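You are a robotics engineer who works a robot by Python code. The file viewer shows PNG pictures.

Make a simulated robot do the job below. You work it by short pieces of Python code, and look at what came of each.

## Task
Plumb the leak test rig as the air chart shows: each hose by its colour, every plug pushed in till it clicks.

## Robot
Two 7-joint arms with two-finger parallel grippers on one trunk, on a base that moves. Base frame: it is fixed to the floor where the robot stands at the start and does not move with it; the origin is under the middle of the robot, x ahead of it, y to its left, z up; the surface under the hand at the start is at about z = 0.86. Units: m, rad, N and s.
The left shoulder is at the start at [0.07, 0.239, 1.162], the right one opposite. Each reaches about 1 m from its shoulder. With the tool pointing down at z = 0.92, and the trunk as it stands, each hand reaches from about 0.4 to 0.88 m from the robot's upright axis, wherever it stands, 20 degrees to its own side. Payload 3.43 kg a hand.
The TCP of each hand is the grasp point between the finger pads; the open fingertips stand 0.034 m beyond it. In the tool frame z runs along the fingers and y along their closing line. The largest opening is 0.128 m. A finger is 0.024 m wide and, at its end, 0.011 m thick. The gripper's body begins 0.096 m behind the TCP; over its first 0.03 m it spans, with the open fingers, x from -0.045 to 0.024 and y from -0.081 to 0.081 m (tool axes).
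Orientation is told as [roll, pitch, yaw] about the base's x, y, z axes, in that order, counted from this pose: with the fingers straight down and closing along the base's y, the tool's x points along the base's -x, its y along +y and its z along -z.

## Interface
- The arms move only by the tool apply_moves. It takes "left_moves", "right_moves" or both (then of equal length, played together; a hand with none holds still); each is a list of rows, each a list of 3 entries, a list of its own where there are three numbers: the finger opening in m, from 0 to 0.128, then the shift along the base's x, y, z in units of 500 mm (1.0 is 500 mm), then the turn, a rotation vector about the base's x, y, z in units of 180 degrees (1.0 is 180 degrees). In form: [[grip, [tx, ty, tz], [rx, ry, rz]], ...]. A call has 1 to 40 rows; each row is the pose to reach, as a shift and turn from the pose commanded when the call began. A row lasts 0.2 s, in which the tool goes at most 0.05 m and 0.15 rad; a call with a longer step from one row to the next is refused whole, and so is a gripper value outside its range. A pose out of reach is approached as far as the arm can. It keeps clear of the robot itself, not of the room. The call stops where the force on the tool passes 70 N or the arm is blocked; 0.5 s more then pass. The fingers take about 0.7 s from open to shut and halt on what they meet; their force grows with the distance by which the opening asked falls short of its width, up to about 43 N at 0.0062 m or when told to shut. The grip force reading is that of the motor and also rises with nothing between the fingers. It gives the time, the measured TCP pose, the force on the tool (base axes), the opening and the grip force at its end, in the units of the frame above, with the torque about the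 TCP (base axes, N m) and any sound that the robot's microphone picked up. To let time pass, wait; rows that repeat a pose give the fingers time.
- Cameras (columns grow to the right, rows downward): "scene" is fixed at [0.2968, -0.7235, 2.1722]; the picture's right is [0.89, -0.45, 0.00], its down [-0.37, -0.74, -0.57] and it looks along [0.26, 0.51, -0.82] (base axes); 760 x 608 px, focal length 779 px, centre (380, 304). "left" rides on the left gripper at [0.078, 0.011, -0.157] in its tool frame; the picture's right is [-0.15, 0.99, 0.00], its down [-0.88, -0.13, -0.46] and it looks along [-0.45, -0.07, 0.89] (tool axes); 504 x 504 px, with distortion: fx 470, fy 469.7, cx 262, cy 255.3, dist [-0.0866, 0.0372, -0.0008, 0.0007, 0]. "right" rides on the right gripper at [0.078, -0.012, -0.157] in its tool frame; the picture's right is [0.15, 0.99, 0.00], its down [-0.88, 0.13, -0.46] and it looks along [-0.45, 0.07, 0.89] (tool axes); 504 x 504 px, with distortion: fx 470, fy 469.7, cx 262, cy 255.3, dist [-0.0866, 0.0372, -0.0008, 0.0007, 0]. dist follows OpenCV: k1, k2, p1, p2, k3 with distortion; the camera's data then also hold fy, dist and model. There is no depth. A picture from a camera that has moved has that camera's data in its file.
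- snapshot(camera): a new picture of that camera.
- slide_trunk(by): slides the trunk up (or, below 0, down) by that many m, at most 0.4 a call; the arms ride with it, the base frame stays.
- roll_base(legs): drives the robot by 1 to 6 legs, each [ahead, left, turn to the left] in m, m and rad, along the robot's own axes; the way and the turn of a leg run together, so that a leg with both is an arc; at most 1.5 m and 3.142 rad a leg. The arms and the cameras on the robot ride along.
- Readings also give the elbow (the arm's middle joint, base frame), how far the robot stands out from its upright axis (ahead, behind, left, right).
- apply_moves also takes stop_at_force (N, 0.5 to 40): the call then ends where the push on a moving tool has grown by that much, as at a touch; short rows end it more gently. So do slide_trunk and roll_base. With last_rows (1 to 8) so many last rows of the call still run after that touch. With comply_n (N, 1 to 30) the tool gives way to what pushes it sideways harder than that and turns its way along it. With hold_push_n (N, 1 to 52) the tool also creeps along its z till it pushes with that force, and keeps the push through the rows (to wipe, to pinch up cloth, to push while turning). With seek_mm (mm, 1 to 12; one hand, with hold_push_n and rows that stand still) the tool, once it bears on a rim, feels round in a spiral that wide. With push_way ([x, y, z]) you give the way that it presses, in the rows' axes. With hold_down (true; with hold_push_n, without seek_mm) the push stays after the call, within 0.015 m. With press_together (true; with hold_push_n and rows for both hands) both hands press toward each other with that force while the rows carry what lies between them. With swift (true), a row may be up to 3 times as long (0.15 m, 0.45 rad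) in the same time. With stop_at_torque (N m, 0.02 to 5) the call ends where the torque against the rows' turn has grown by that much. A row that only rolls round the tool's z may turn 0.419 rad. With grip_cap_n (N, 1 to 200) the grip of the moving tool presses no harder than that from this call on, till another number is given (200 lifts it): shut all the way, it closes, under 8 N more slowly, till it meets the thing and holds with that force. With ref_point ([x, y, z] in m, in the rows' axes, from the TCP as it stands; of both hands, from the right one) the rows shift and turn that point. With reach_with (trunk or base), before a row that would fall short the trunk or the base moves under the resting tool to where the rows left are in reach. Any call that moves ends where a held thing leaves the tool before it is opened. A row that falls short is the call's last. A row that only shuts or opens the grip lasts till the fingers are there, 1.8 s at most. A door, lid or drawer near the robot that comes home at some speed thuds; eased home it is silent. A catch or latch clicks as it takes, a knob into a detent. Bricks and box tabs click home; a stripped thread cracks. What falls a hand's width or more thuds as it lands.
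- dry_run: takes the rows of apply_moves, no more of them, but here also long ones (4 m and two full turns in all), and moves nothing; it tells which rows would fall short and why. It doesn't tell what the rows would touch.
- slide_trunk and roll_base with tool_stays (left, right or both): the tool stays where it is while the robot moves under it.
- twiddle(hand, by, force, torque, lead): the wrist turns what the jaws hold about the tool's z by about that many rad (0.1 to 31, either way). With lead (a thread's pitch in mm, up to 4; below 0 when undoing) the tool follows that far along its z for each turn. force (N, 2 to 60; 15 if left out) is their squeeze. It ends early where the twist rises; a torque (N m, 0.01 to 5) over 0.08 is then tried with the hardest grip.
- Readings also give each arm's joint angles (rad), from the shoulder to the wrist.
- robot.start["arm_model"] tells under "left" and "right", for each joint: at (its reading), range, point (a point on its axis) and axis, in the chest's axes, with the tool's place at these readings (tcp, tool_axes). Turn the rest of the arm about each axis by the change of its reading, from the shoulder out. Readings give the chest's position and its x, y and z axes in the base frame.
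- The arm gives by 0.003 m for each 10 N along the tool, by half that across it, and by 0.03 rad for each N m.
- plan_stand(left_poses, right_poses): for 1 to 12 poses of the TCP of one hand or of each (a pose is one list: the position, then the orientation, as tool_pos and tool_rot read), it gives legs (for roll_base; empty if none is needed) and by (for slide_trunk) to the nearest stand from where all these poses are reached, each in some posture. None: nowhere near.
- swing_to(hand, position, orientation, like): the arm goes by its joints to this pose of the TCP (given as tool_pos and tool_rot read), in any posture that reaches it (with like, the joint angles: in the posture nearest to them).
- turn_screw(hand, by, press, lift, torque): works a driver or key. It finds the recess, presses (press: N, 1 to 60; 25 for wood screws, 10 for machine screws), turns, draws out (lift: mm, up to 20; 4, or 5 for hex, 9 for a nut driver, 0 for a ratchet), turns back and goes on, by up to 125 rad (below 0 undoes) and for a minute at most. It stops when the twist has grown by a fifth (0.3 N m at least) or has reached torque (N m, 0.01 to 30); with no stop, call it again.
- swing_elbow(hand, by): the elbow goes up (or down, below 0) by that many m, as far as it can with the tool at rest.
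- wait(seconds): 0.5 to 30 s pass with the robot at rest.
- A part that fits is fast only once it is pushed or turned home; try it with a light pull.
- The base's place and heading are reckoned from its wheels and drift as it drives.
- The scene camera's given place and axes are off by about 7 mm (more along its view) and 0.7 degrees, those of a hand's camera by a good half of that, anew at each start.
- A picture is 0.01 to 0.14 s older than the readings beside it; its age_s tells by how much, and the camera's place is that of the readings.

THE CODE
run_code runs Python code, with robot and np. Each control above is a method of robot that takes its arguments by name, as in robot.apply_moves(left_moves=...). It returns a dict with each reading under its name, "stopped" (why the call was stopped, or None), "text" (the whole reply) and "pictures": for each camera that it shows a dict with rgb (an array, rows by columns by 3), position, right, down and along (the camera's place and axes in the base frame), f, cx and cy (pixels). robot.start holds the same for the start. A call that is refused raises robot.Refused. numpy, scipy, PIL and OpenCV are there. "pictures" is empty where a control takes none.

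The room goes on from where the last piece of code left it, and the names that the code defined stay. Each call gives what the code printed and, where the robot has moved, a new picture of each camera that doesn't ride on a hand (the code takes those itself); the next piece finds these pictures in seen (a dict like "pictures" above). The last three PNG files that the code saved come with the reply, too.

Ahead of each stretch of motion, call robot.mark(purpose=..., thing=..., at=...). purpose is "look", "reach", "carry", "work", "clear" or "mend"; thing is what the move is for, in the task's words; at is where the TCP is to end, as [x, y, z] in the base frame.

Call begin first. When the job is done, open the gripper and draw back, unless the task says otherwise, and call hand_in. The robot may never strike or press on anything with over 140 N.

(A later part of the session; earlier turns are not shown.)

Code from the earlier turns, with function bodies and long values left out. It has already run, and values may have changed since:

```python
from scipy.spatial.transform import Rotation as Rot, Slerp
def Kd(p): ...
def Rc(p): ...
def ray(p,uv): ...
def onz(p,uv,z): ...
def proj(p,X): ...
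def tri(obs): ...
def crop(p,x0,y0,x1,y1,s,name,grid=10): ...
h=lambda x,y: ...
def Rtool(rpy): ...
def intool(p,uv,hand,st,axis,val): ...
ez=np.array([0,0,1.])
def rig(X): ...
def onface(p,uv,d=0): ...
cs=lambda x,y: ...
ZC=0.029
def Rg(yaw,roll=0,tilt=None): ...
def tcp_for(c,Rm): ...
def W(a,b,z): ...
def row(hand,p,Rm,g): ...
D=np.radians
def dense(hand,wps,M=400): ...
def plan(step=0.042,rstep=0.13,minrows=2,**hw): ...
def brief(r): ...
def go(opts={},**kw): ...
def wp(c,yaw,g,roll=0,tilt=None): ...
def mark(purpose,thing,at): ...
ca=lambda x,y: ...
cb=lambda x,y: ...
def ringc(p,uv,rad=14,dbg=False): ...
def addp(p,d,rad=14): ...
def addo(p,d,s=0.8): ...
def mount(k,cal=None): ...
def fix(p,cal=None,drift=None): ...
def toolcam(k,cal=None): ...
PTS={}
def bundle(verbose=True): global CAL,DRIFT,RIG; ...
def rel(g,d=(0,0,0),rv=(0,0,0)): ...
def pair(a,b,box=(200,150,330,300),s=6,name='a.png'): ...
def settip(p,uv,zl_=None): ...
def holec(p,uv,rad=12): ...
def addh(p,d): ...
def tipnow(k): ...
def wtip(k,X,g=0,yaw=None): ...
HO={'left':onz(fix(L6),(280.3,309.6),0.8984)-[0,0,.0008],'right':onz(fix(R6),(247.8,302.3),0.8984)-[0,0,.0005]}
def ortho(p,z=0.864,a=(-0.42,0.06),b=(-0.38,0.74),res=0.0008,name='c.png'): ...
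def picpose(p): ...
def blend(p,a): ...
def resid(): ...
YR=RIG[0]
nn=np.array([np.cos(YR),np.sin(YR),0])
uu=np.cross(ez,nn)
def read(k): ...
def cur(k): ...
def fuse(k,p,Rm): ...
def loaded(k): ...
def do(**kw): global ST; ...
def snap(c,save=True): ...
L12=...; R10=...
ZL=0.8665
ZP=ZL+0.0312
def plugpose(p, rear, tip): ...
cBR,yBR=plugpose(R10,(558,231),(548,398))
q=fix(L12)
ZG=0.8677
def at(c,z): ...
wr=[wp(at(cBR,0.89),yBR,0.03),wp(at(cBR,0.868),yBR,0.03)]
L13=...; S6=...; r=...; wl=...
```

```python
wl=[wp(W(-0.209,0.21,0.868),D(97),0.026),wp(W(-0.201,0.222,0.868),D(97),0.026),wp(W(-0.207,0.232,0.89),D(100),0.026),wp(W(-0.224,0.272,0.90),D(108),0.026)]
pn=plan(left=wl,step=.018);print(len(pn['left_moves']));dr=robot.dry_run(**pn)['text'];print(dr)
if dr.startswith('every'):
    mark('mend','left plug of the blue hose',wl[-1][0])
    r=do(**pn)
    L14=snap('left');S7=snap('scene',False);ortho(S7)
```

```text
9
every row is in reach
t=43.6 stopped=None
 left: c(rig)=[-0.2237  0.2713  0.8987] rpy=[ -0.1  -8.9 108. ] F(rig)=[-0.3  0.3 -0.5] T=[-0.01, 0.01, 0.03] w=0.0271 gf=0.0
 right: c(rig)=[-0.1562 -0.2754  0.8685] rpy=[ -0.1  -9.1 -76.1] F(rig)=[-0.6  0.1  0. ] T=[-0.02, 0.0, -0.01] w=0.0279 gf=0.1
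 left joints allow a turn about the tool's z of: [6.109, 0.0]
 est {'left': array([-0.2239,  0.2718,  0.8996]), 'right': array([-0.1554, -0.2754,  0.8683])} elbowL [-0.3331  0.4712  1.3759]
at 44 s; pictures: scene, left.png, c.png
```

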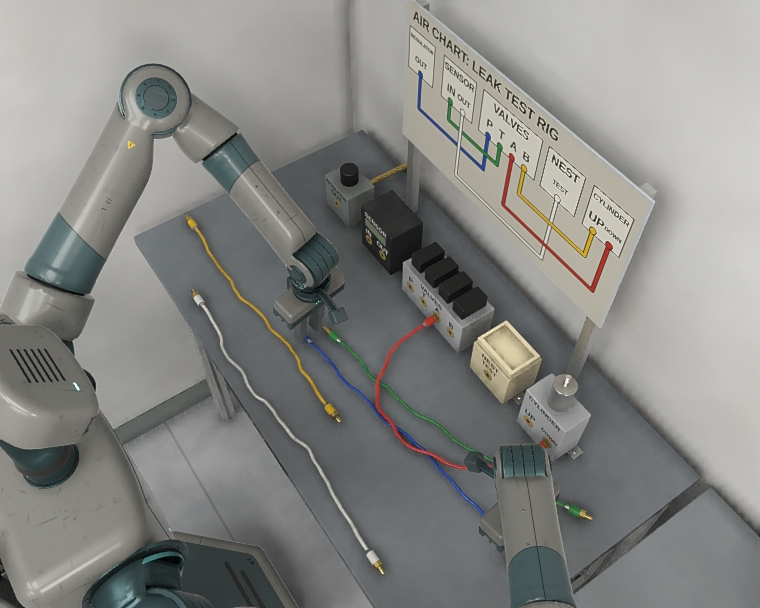

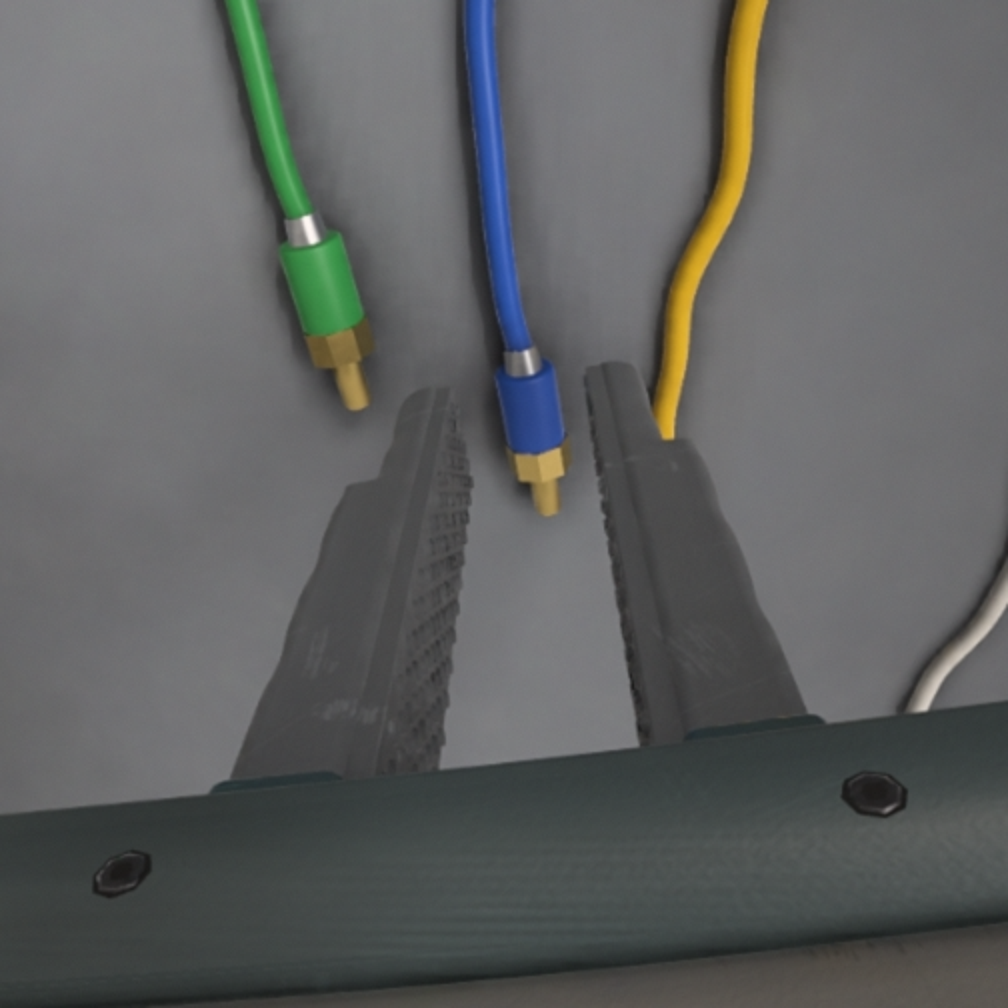

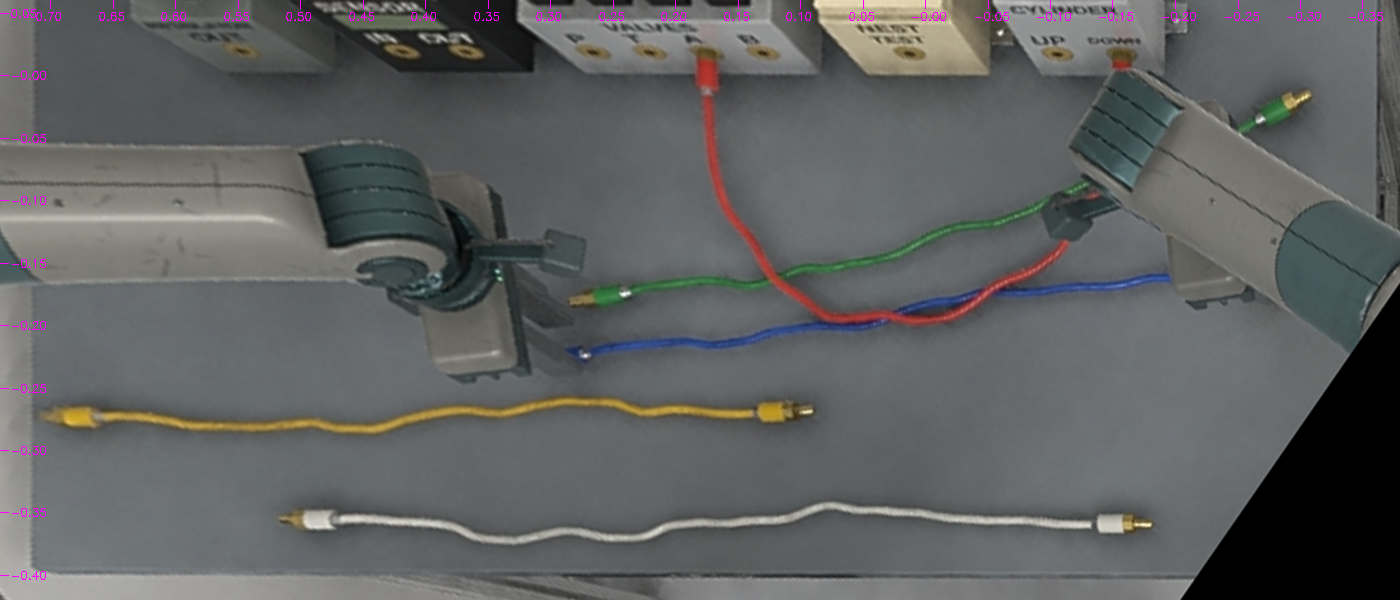

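```python
cBL,yBL=plugpose(L14,(519,350),(548,515));cGL,yGL=plugpose(L14,(300,217),(358,409))
R12=snap('right')
```

```text
plug c [-0.2261  0.2858  0.8665] yaw 108.41888424119566 len 0.04849109366684505
plug c [-0.1778  0.2541  0.8665] yaw 109.09438237685015 len 0.04828571802910063
at 47 s; pictures: right.png
```

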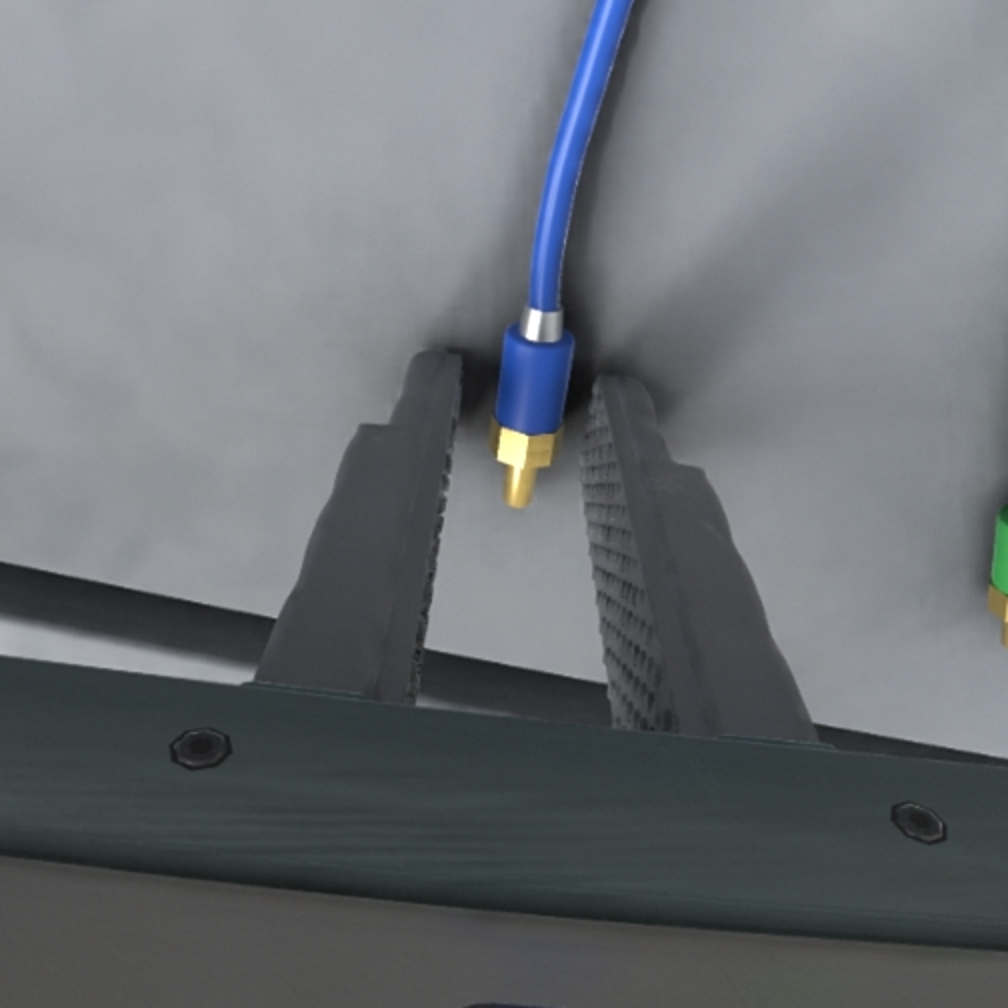

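```python
cBR,yBR=plugpose(R12,(544,311),(518,507))
def grip(cl,yl,cr,yr,thing,g=0.026):
    kw={}
    if cl is not None:
        z0=rig(cur('left')[0])[2]-ZC;kw['left']=[wp(at(cl,min(max(z0,ZG),.884)),yl,g),wp(at(cl,ZG),yl,g)]
    if cr is not None:
        z0=rig(cur('right')[0])[2]-ZC;kw['right']=[wp(at(cr,min(max(z0,ZG),.884)),yr,g),wp(at(cr,ZG),yr,g)]
    mark('reach',thing,list(kw.values())[0][-1][0])
    r=go(step=.02,**kw)
    if r['stopped'] or any(np.linalg.norm(r[k+'_ft_force'])>7 for k in kw): print('NOT CLOSED');return False
    r=do(**{k+'_moves':[rel(0)] for k in kw});return True
grip(cBL,yBL,cBR,yBR,'blue hose plugs')
L15=snap('left',False);R13=snap('right',False);pair(L15,R13)
```

```text
plug c [-0.1557 -0.2659  0.8665] yaw -74.15446439391684 len 0.047810260983759
t=48.2 stopped=None
 left: c(rig)=[-0.2259  0.2853  0.868 ] rpy=[ -0.1  -9.1 108.4] F(rig)=[-0.   0.6 -0.6] T=[0.0, 0.02, 0.03] w=0.0271 gf=0.1
 right: c(rig)=[-0.1567 -0.266   0.8687] rpy=[ -0.1  -8.9 -74. ] F(rig)=[-0.3  0.3  0.5] T=[-0.03, -0.02, 0.02] w=0.0247 gf=0.1
 left joints allow a turn about the tool's z of: [6.109, 0.0]
 right joints allow a turn about the tool's z of: [3.665, -2.269]
 est {'left': array([-0.2261,  0.2857,  0.8678]), 'right': array([-0.1559, -0.266 ,  0.8679])} elbowL [-0.3276  0.4491  1.3781]
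t=48.7 stopped=None
 left: c(rig)=[-0.2256  0.2852  0.8682] rpy=[  0.   -9.2 108.4] F(rig)=[-0.2 -0.5  0.1] T=[0.01, 0.01, -0.01] w=0.0141 gf=42.9
 right: c(rig)=[-0.1565 -0.2661  0.8684] rpy=[ -0.2  -8.8 -74. ] F(rig)=[0.1 0.4 0.8] T=[-0.02, 0.01, -0.01] w=0.0141 gf=42.5
 left_mean force: [0.3, 0.0, -0.39]
 right_mean force: [-0.27, 0.03, 0.0]
 left joints allow a turn about the tool's z of: [6.109, 0.0]
 right joints allow a turn about the tool's z of: [3.665, -2.269]
 est {'left': array([-0.226 ,  0.2856,  0.8679]), 'right': array([-0.156 , -0.266 ,  0.8679])} elbowL [-0.3276  0.4491  1.3781]
at 49 s; pictures: scene, a.png
```

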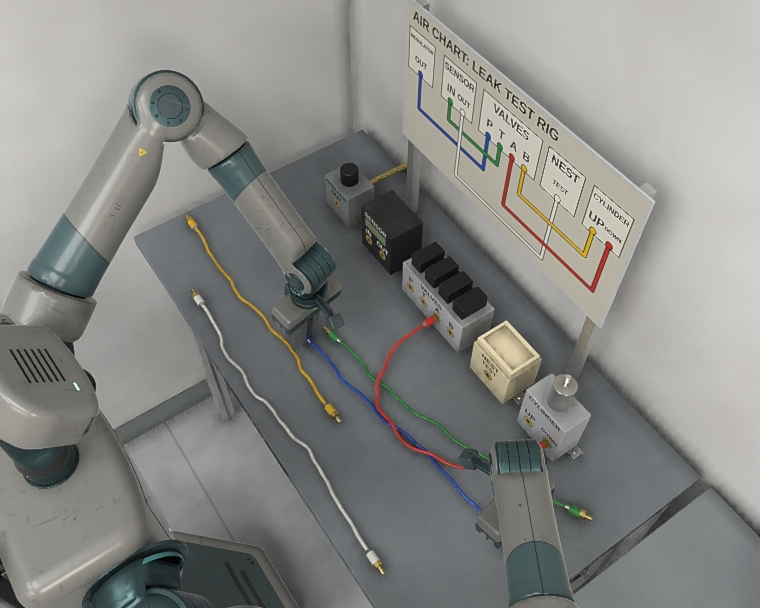

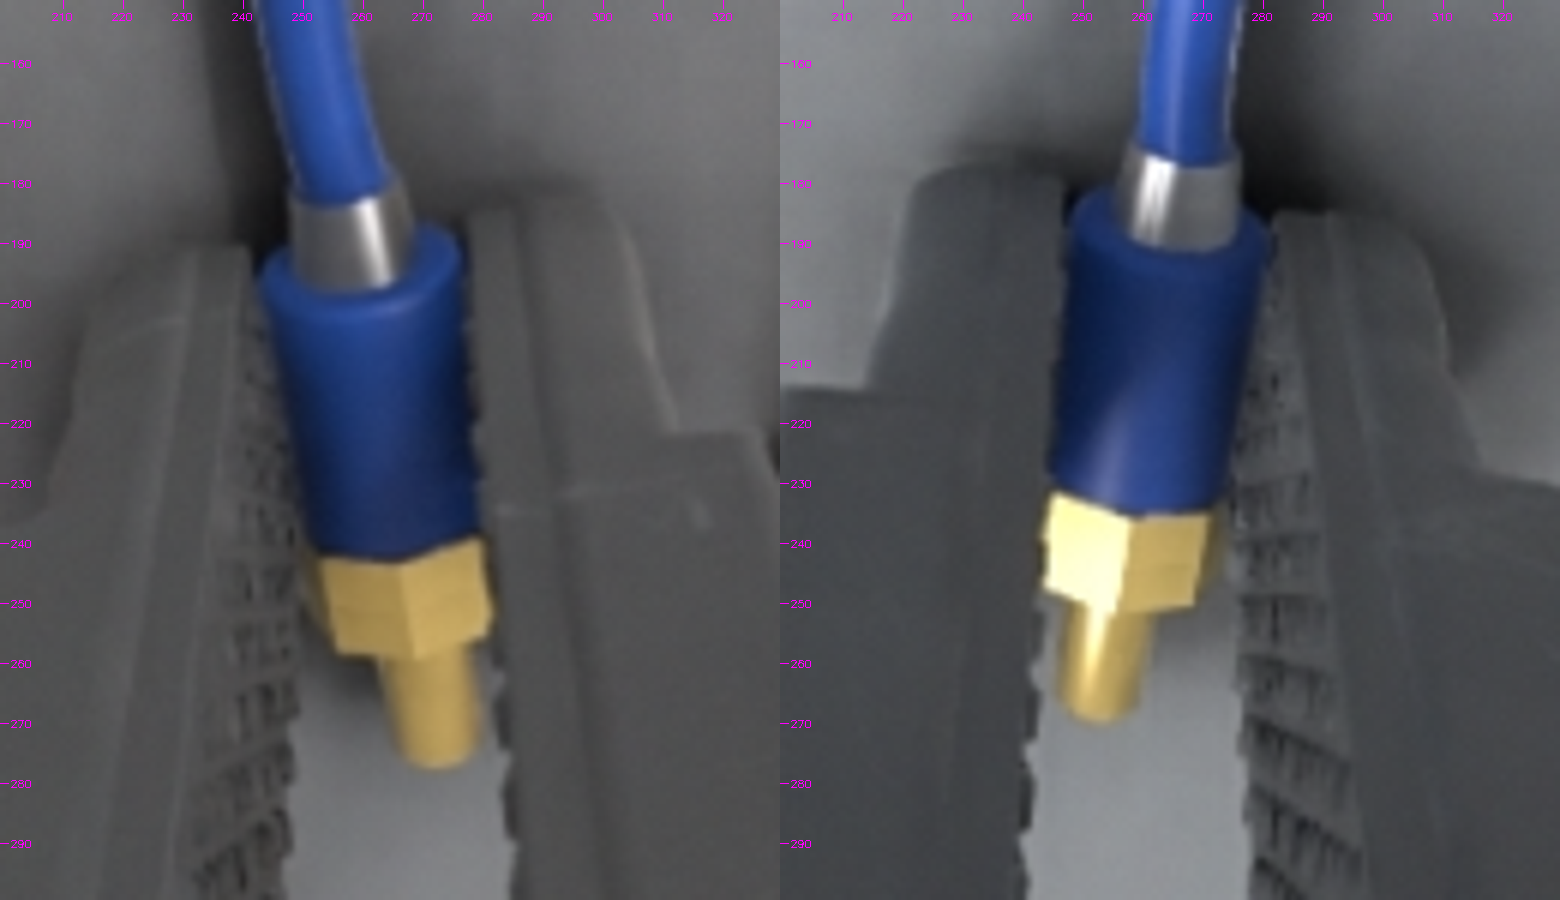

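```python
settip(L15,(273,277.3),ZL);settip(R13,(252,269.6),ZL)
def path(lst,g=0): return [wp(W(a,b,z),D(y),g) for a,b,z,y in lst]
def port(k): X=PTS[k].copy();X[2]=ZP;return X
yr=np.degrees(YR)
wl=path([(-.232,.287,.905,106),(-.255,.30,.96,98),(-.19,.44,1.07,60),(-.075,.521,1.05,12),(-.05,.521,.96,yr)])+[wtip('left',port('REG')-.02*nn)]
wr=path([(-.20,-.262,.905,-78),(-.275,-.24,.96,-82),(-.21,.02,1.07,-44),(-.075,.24,1.05,3),(-.05,.2466,.96,yr)])+[wtip('right',port('P')-.02*nn)]
pn=plan(left=wl,right=wr,step=.036);print(len(pn['left_moves']));dr=robot.dry_run(**pn)['text'];print(dr)
def spans(pn):
    out=[]
    for a,b in zip(pn['left_moves'],pn['right_moves']):
        X=[]
        for k,m in (('left',a),('right',b)):
            p,Rm=cur(k);Rm=Rot.from_rotvec(np.array(m[2])*np.pi).as_matrix()@Rm;X.append(p+np.array(m[1])*.5+Rm[:,2]*ZC)
        out.append(np.linalg.norm(X[0]-X[1]))
    return np.array(out)
print(spans(pn))
if dr.startswith('every') and spans(pn).max()<0.558:
    mark('carry','blue hose',wl[-1][0])
    r=do(**pn)
    L16=snap('left');R14=snap('right');S8=snap('scene',False);ortho(S8)
```

```text
left tip in tool [-0.0318 -0.0005  0.0355]
right tip in tool [-0.0308 -0.0001  0.0353]
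26
every row is in reach
[0.5547 0.5512 0.547  0.5436 0.5406 0.5327 0.5207 0.5074 0.4934 0.4787 0.4632 0.447  0.4298 0.4113 0.3921 0.3727 0.3533 0.3339 0.3147 0.2959 0.2802 0.2764
 0.2747 0.2745 0.2748 0.275 ]
t=55.4 stopped=None
 left: c(rig)=[-0.0463  0.5198  0.8984] rpy=[-0.4 -9.1  7.6] F(rig)=[ 0.1 -0.5 -0.4] T=[-0.01, 0.02, 0.01] w=0.0141 gf=42.7
 right: c(rig)=[-0.0491  0.2471  0.8981] rpy=[ 0.1 -8.7  7.4] F(rig)=[-0.3  0.7  0.3] T=[0.04, 0.01, -0.03] w=0.0139 gf=43.7
 left joints allow a turn about the tool's z of: [3.491, -2.618]
 right joints allow a turn about the tool's z of: [5.061, -0.873]
 est {'left': array([-0.0467,  0.5211,  0.8988]), 'right': array([-0.048 ,  0.2471,  0.8987])} elbowL [-0.3999  0.641   1.2369]
at 56 s; pictures: scene, left.png, right.png, c.png
```

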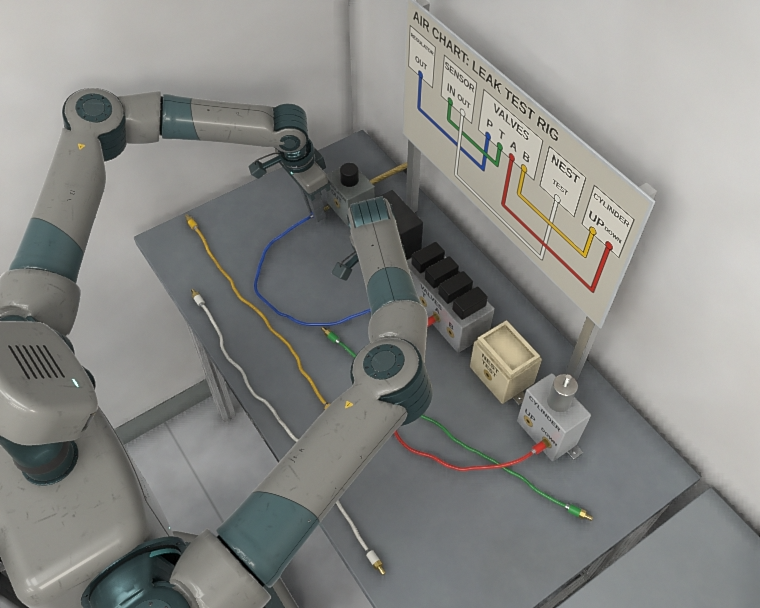

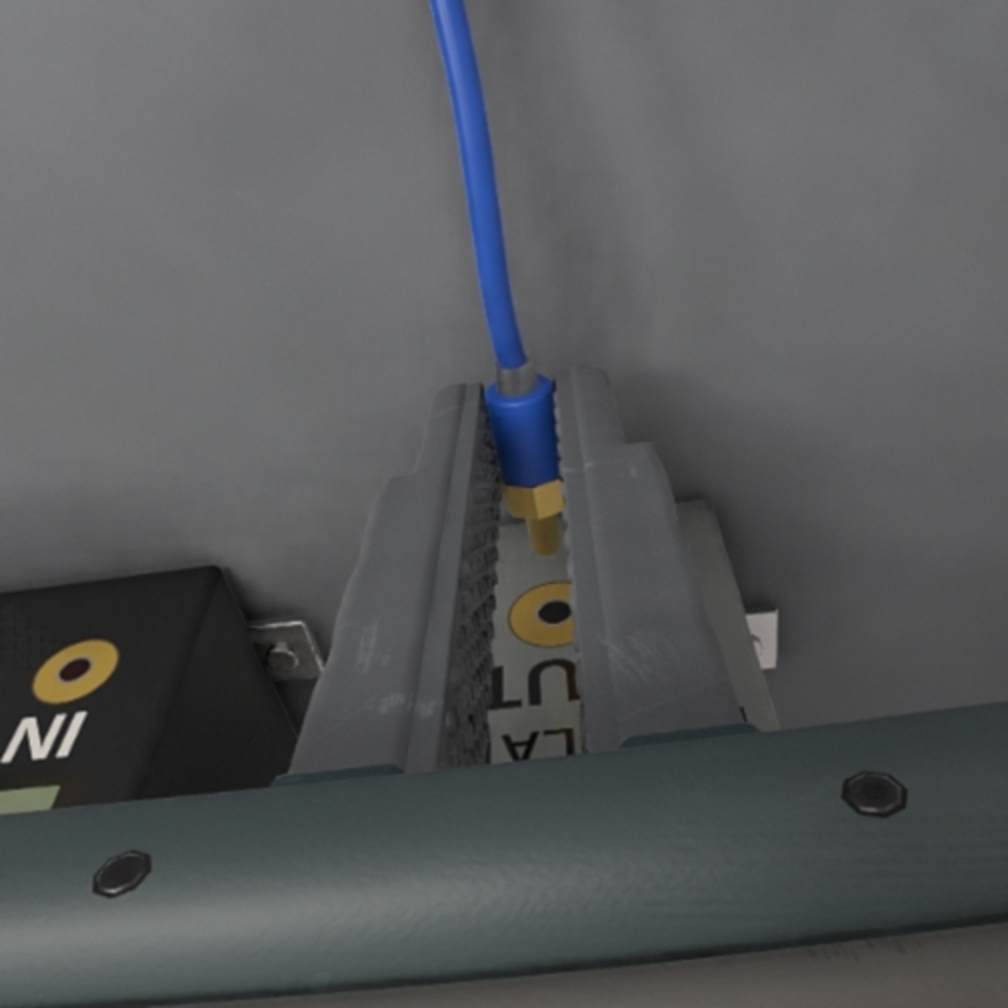

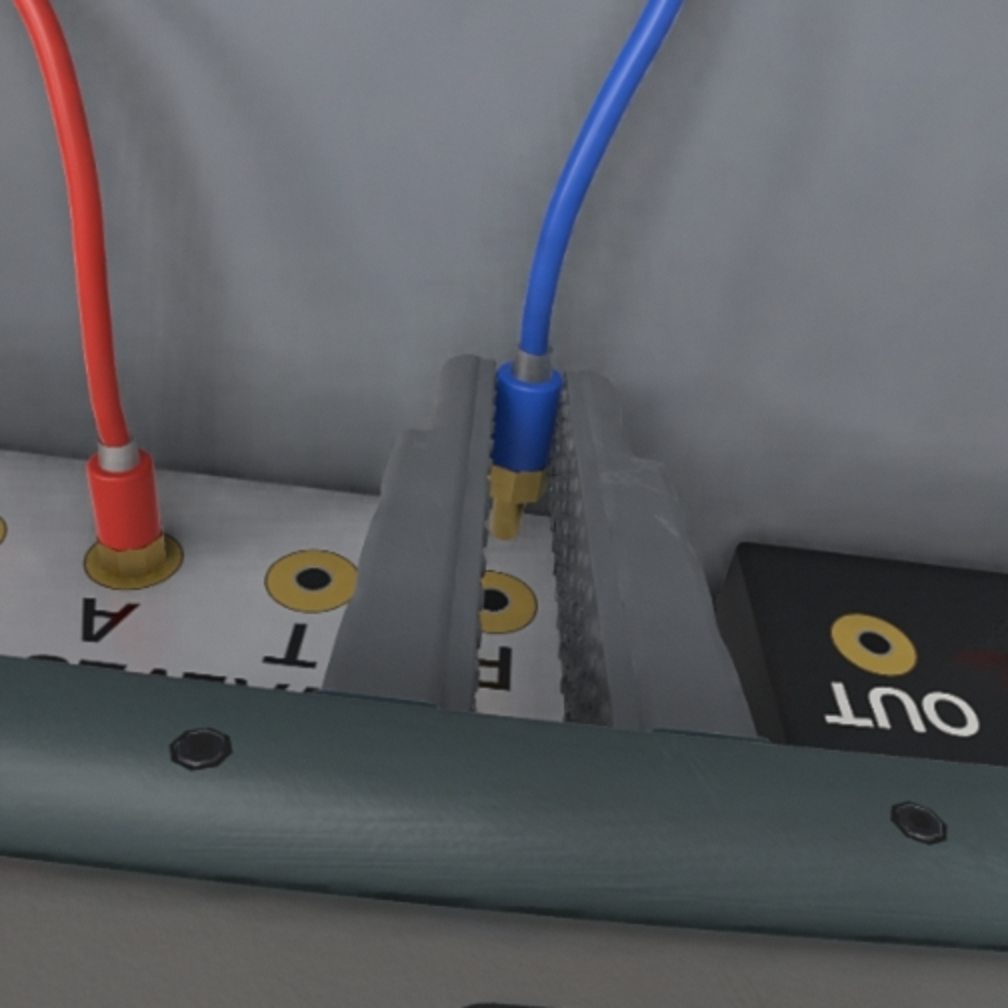

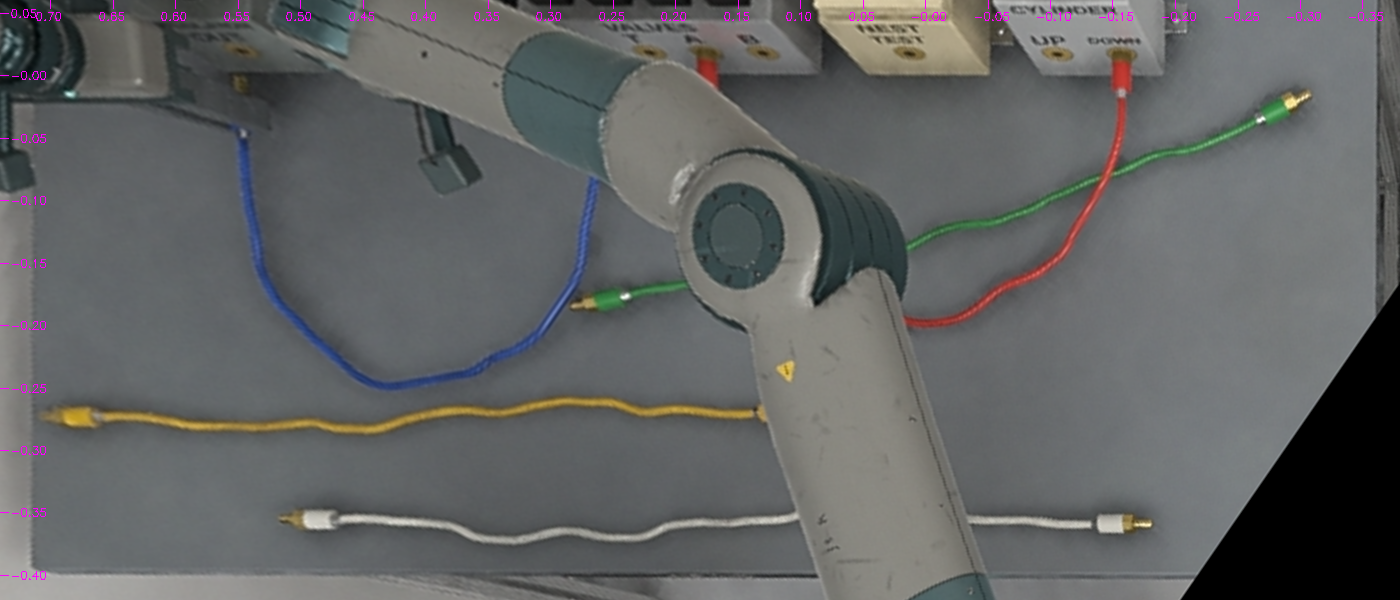

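```python
def approach(pl,uvl,pr,uvr,thing):
    kw={}
    for k,p,uv in (('left',pl,uvl),('right',pr,uvr)):
        if p is None: continue
        HO[k]=onz(fix(p),uv,ZP);print(k,'hole',rig(HO[k]),'tip',rig(tipnow(k)))
        kw[k]=[wtip(k,HO[k]-.004*nn)]
    mark('carry',thing,list(kw.values())[0][0][0])
    go(minrows=2,**kw)
    ps=[snap(k,False) for k in kw]
    pair(ps[0],ps[-1],(220,220,310,320),9)
    for p in ps: print('expect hole at',proj(fix(p),HO[p['cam']]))
    return ps
a=holec(L16,h(555,611));b=holec(R14,h(492,601));t=holec(R14,h(313,579))
print(rig(onz(fix(R14),t,ZP)),rig(onz(fix(R14),holec(R14,h(876,643)),ZP)),rig(onz(fix(L16),holec(L16,h(74,671)),ZP)))
L17,R15=approach(L16,a,R14,b,'blue hose')
```

```text
hole [277.03 305.68] [-0.22  0.43] [13.1 19.4] 50
hole [245.27 299.68] [-0.48 -0.57] [12.9 19.9] 49
hole [156.22 289.  ] [-0.03 -0.25] [13.  19.9] 71
hole [436.95 321.09] [-0.8  -0.16] [11.2 19.5] 66
hole [ 36.97 334.37] [ 0.22 -0.88] [10.4 19.5] 67
[0.0033 0.202  0.8977] [0.0031 0.3447 0.8977] [0.0037 0.3948 0.8977]
left hole [0.0049 0.5198 0.8977] tip [-0.0142  0.5204  0.897 ]
right hole [0.0033 0.2459 0.8977] tip [-0.0169  0.2467  0.897 ]
t=57.2 stopped=None
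 left: c(rig)=[-0.0311  0.5201  0.9001] rpy=[ 0.1 -9.3  7.6] F(rig)=[-0.3  0.1  0. ] T=[0.01, -0.01, -0.02] w=0.0141 gf=43.0
 right: c(rig)=[-0.0332  0.2462  0.8993] rpy=[ 0.1 -8.8  7.4] F(rig)=[-0.2  0.  -0.4] T=[-0.03, 0.0, -0.01] w=0.0139 gf=43.0
 left joints allow a turn about the tool's z of: [3.316, -2.618]
 right joints allow a turn about the tool's z of: [5.061, -0.873]
 est {'left': array([-0.0314,  0.5204,  0.8994]), 'right': array([-0.0324,  0.2462,  0.8991])} elbowL [-0.3919  0.6332  1.2344]
expect hole at [[273.9705 281.0011]]
expect hole at [[251.0997 274.4155]]
at 57 s; pictures: scene, a.png
```

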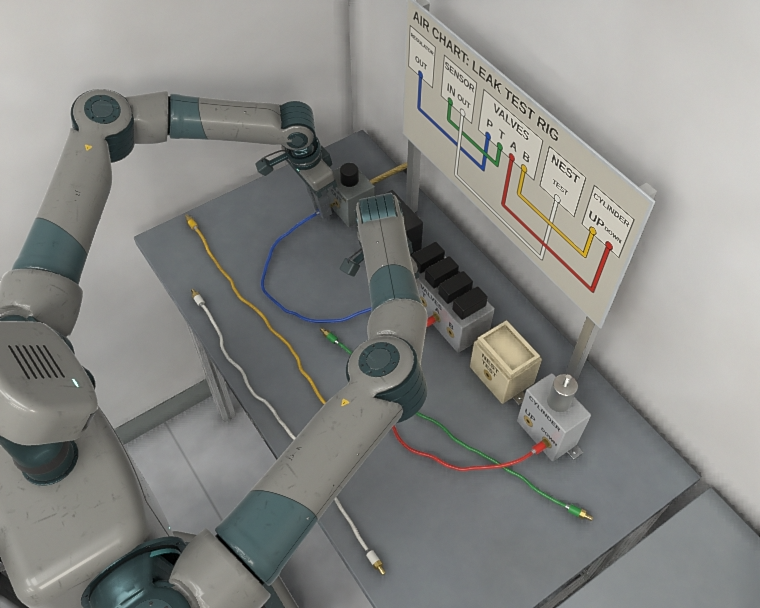

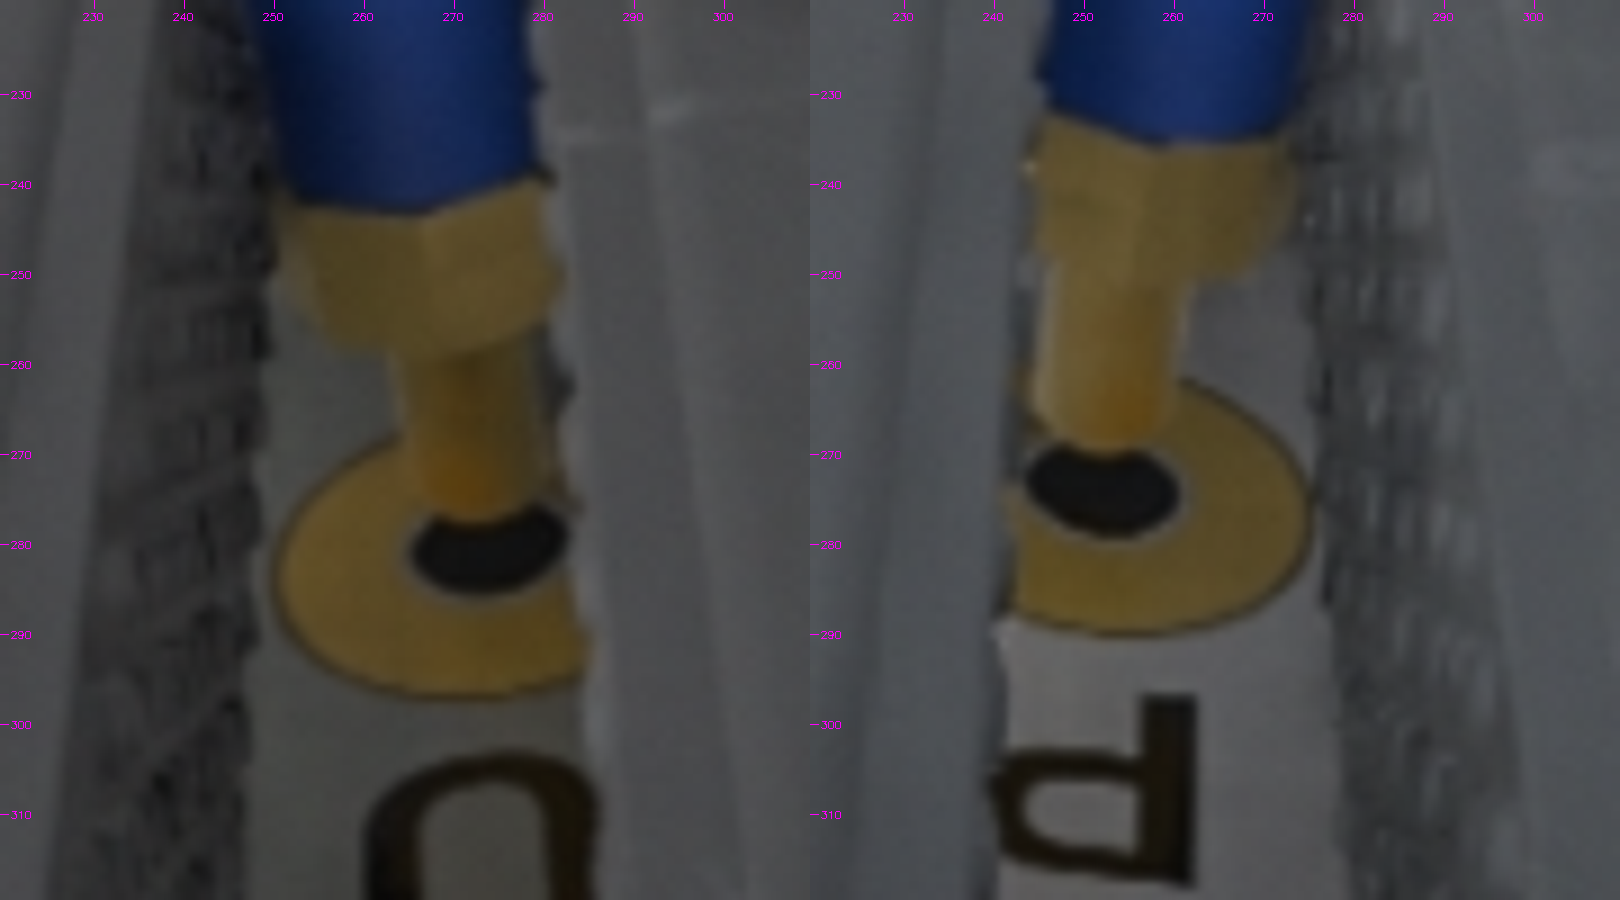

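```python
def push(k,thing,du=0,trav=.028):
    mark('work',thing,cur(k)[0]+.019*nn)
    r=do(**{k+'_moves':[rel(0,nn*d+uu*du) for d in np.linspace(.003,trav,8)]},stop_at_force=30)
    return 'snap' in str(r.get('heard'))
def pull(thing,**kw):
    mark('work',thing+', light pull',cur(list(kw)[0])[0]-.008*nn)
    return do(**{k+'_moves':[rel(0,-nn*d*f) for f in [.5,1,1,1]] for k,d in kw.items()})
ok=push('left','blue hose plug into regulator OUT')
if ok: ok=push('right','blue hose plug into valve port P',du=.0004)
print(ok)
if ok: pull('blue hose plugs',left=.0115,right=.0115)
pair(snap('left',False),snap('right',False),(220,170,310,320),5)
```

```text
t=59.3 stopped=None
 left: c(rig)=[-0.0139  0.52    0.8995] rpy=[ 0.  -7.8  7.4] F(rig)=[-22.9  -0.8   0.6] T=[-0.16, 0.64, -0.07] w=0.0141 gf=42.4
 right: c(rig)=[-0.0338  0.2464  0.9   ] rpy=[ 0.1 -9.   7.4] F(rig)=[-0.2 -0.4  1.2] T=[0.02, -0.04, -0.02] w=0.0139 gf=43.4
 left joints allow a turn about the tool's z of: [3.316, -2.618]
 heard: snap
 est {'left': array([-0.0037,  0.5203,  0.8993]), 'right': array([-0.0328,  0.2462,  0.8993])} elbowL [-0.37    0.6147  1.2346]
t=61.4 stopped=None
 left: c(rig)=[-0.0139  0.5201  0.8996] rpy=[ 0.  -7.8  7.6] F(rig)=[-21.5  -1.6   0.2] T=[-0.11, 0.68, -0.06] w=0.0141 gf=43.6
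 right: c(rig)=[-0.0148  0.2474  0.899 ] rpy=[ 0.1 -7.7  7.7] F(rig)=[-16.8  -2.   -2.5] T=[-0.16, 0.58, -0.07] w=0.0139 gf=42.7
 right joints allow a turn about the tool's z of: [5.236, -0.698]
 heard: snap
 est {'left': array([-0.0037,  0.5203,  0.8993]), 'right': array([-0.0048,  0.2464,  0.8993])} elbowL [-0.3671  0.609   1.2329]
True
t=62.2 stopped=None
 left: c(rig)=[-0.0124  0.5212  0.8986] rpy=[ 0.1 -9.2  7.6] F(rig)=[0.9 2.4 0. ] T=[0.07, 0.05, 0.02] w=0.0141 gf=43.1
 right: c(rig)=[-0.0146  0.2473  0.8988] rpy=[ 0.4 -9.1  7.7] F(rig)=[2.4 1.  0.8] T=[0.06, -0.03, 0.07] w=0.0139 gf=43.0
 left_mean force: [-1.81, 2.08, 0.42]
 right_mean force: [-0.78, 2.91, 1.55]
 left joints allow a turn about the tool's z of: [3.316, -2.618]
 right joints allow a turn about the tool's z of: [5.061, -0.873]
 est {'left': array([-0.0144,  0.5206,  0.8991]), 'right': array([-0.0159,  0.2467,  0.8992])} elbowL [-0.3782  0.6196  1.2353]
at 62 s; pictures: scene, a.png
```

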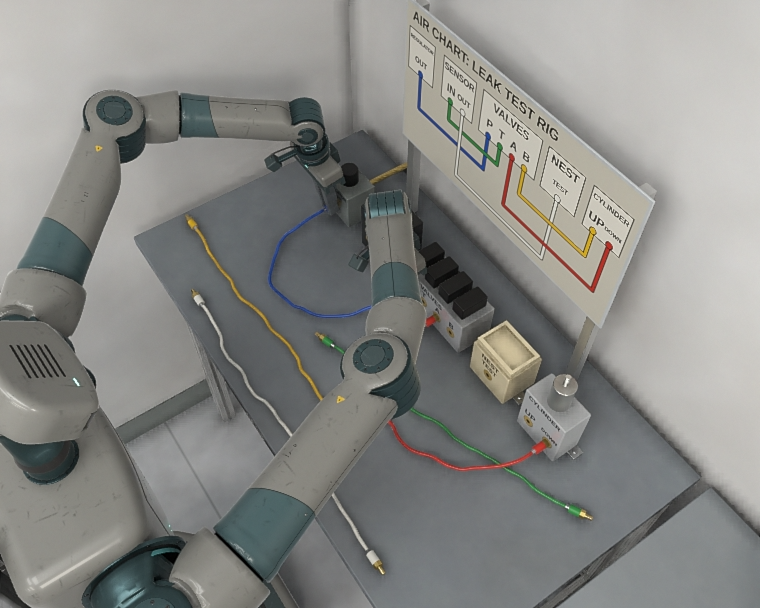

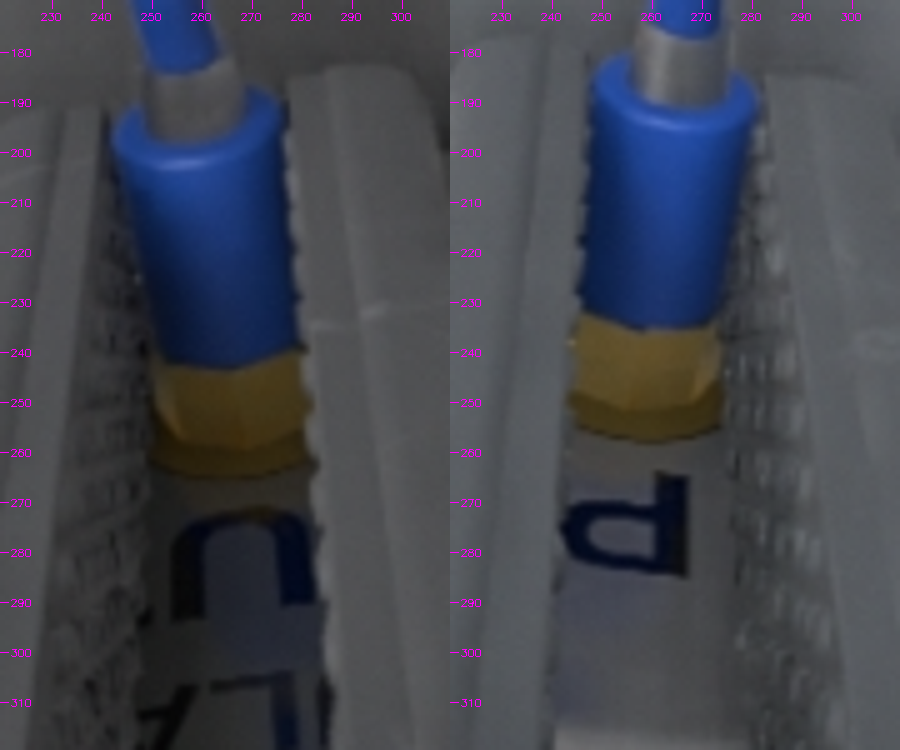

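```python
r=do(left_moves=[rel(0,-nn*.003)]*2,right_moves=[rel(0,-nn*.003)]*2)
pair(snap('left',False),snap('right',False),(220,170,310,320),5)
S9=snap('scene',False);ortho(S9);
```

```text
t=65.6 stopped=None
 left: c(rig)=[-0.0125  0.5212  0.8984] rpy=[ 0.1 -9.7  7.6] F(rig)=[ 8.1  1.2 -1.3] T=[0.04, -0.12, 0.01] w=0.0141 gf=43.3
 right: c(rig)=[-0.0148  0.2474  0.8986] rpy=[ 0.5 -9.5  7.6] F(rig)=[ 8.9  2.9 -0.5] T=[0.09, -0.14, 0.08] w=0.0139 gf=42.9
 left joints allow a turn about the tool's z of: [3.316, -2.618]
 right joints allow a turn about the tool's z of: [5.061, -0.873]
 est {'left': array([-0.0171,  0.5208,  0.8992]), 'right': array([-0.019 ,  0.2466,  0.899 ])} elbowL [-0.3788  0.6227  1.238 ]
at 66 s; pictures: scene, a.png, c.png
```

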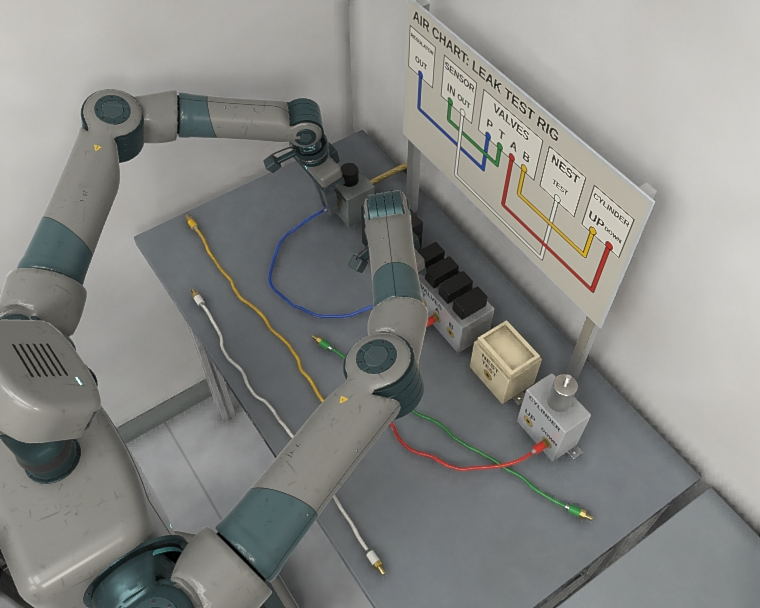

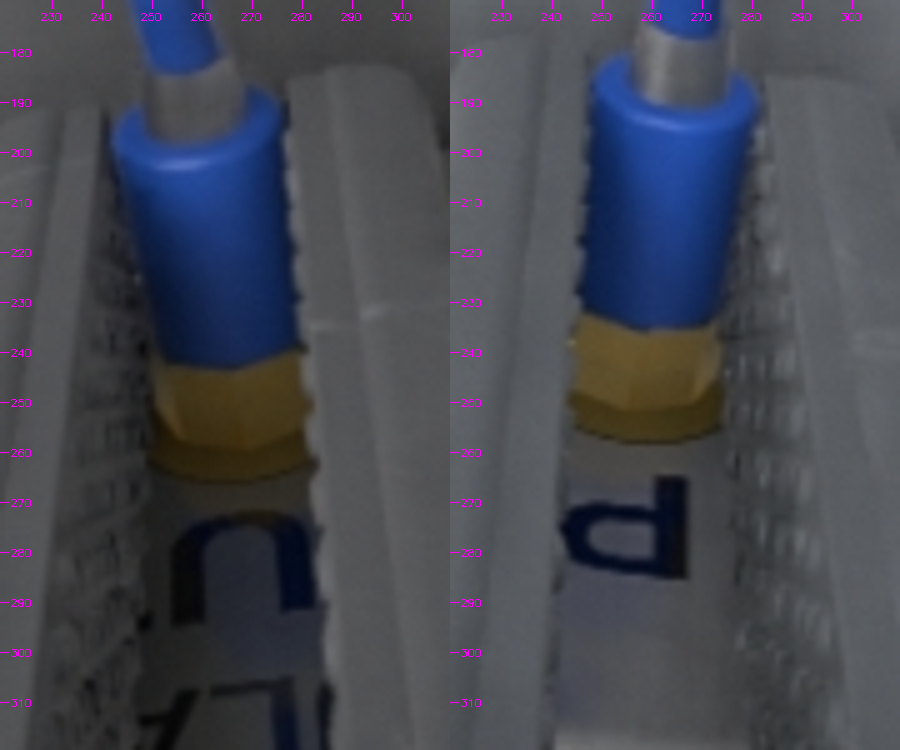

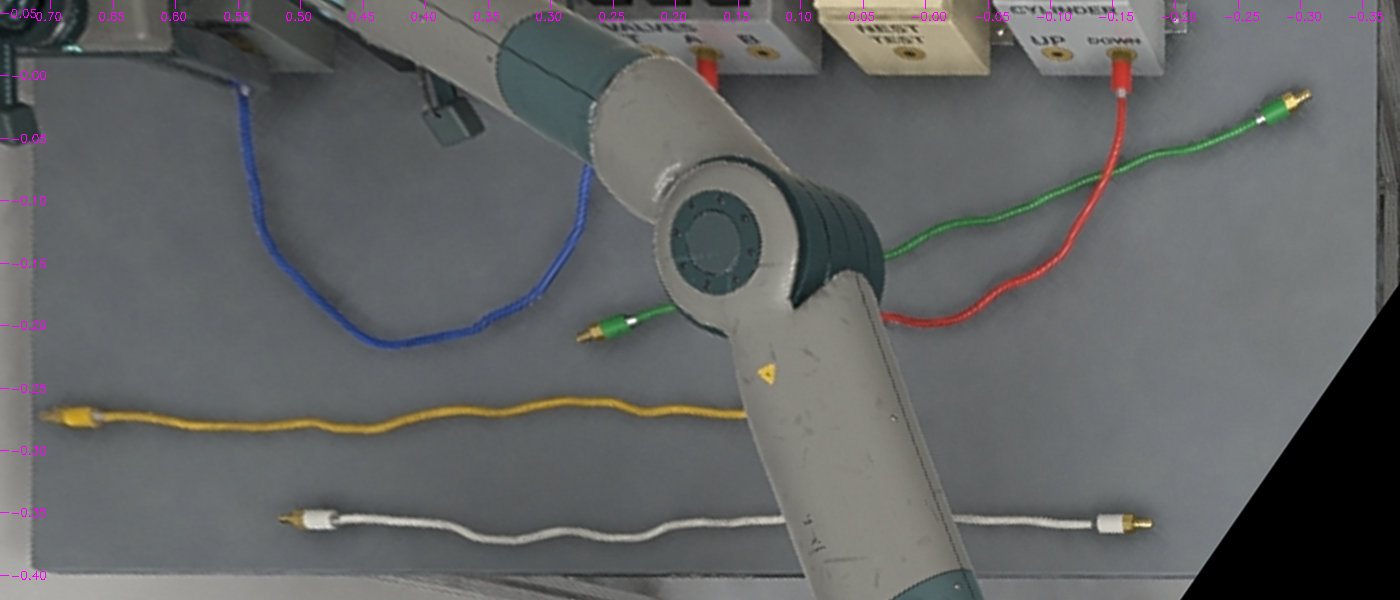

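```python
def release(hands,thing,g=.027):
    mark('clear',thing,cur(hands[0])[0]+.03*ez)
    return do(**{k+'_moves':[rel(g)] for k in hands})
wl=path([(-.026,.52,.935,yr),(-.11,.42,.98,55),(-.205,.249,.915,117)],.03)
wr=path([(-.028,.246,.935,yr),(-.10,-.04,.99,-22),(-.04,-.274,.925,-54)],.03)
pn=plan(left=wl,right=wr);dr=robot.dry_run(**pn)['text'];print(len(pn['left_moves']),dr)
if dr.startswith('every'):
    release(['left','right'],'blue hose')
    mark('reach','green hose plugs',wl[-1][0])
    r=go(left=wl,right=wr)
    L18=snap('left');R16=snap('right')
```

```text
18 every row is in reach
t=70.7 stopped=None
 left: c(rig)=[-0.0119  0.5202  0.8988] rpy=[-0.2 -9.7  7.7] F(rig)=[-0.5 -0.4  0.1] T=[0.0, 0.01, -0.01] w=0.027 gf=0.0
 right: c(rig)=[-0.0135  0.247   0.8982] rpy=[ 0.3 -9.4  7.6] F(rig)=[ 0.4 -0.1 -0.3] T=[0.0, 0.01, -0.01] w=0.0278 gf=0.1
 left_mean force: [0.27, 0.44, -0.47]
 right_mean force: [0.34, 0.0, 0.33]
 left joints allow a turn about the tool's z of: [3.316, -2.618]
 right joints allow a turn about the tool's z of: [5.061, -0.873]
 est {'left': array([-0.016 ,  0.5207,  0.8991]), 'right': array([-0.0179,  0.2467,  0.8988])} elbowL [-0.3757  0.6213  1.2368]
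t=75.8 stopped=None
 left: c(rig)=[-0.2088  0.2483  0.914 ] rpy=[  0.1  -9.1 116.8] F(rig)=[-0.2 -1.  -0.9] T=[-0.02, -0.03, 0.0] w=0.0299 gf=0.0
 right: c(rig)=[-0.0406 -0.2752  0.9255] rpy=[ -0.1  -9.  -53.9] F(rig)=[-0.  -0.8  0.6] T=[0.0, 0.0, -0.03] w=0.0306 gf=0.0
 left joints allow a turn about the tool's z of: [6.109, 0.0]
 right joints allow a turn about the tool's z of: [4.363, -1.571]
 est {'left': array([-0.2066,  0.2487,  0.9146]), 'right': array([-0.0402, -0.2745,  0.9252])} elbowL [-0.3355  0.4178  1.4085]
at 76 s; pictures: scene, left.png, right.png
```

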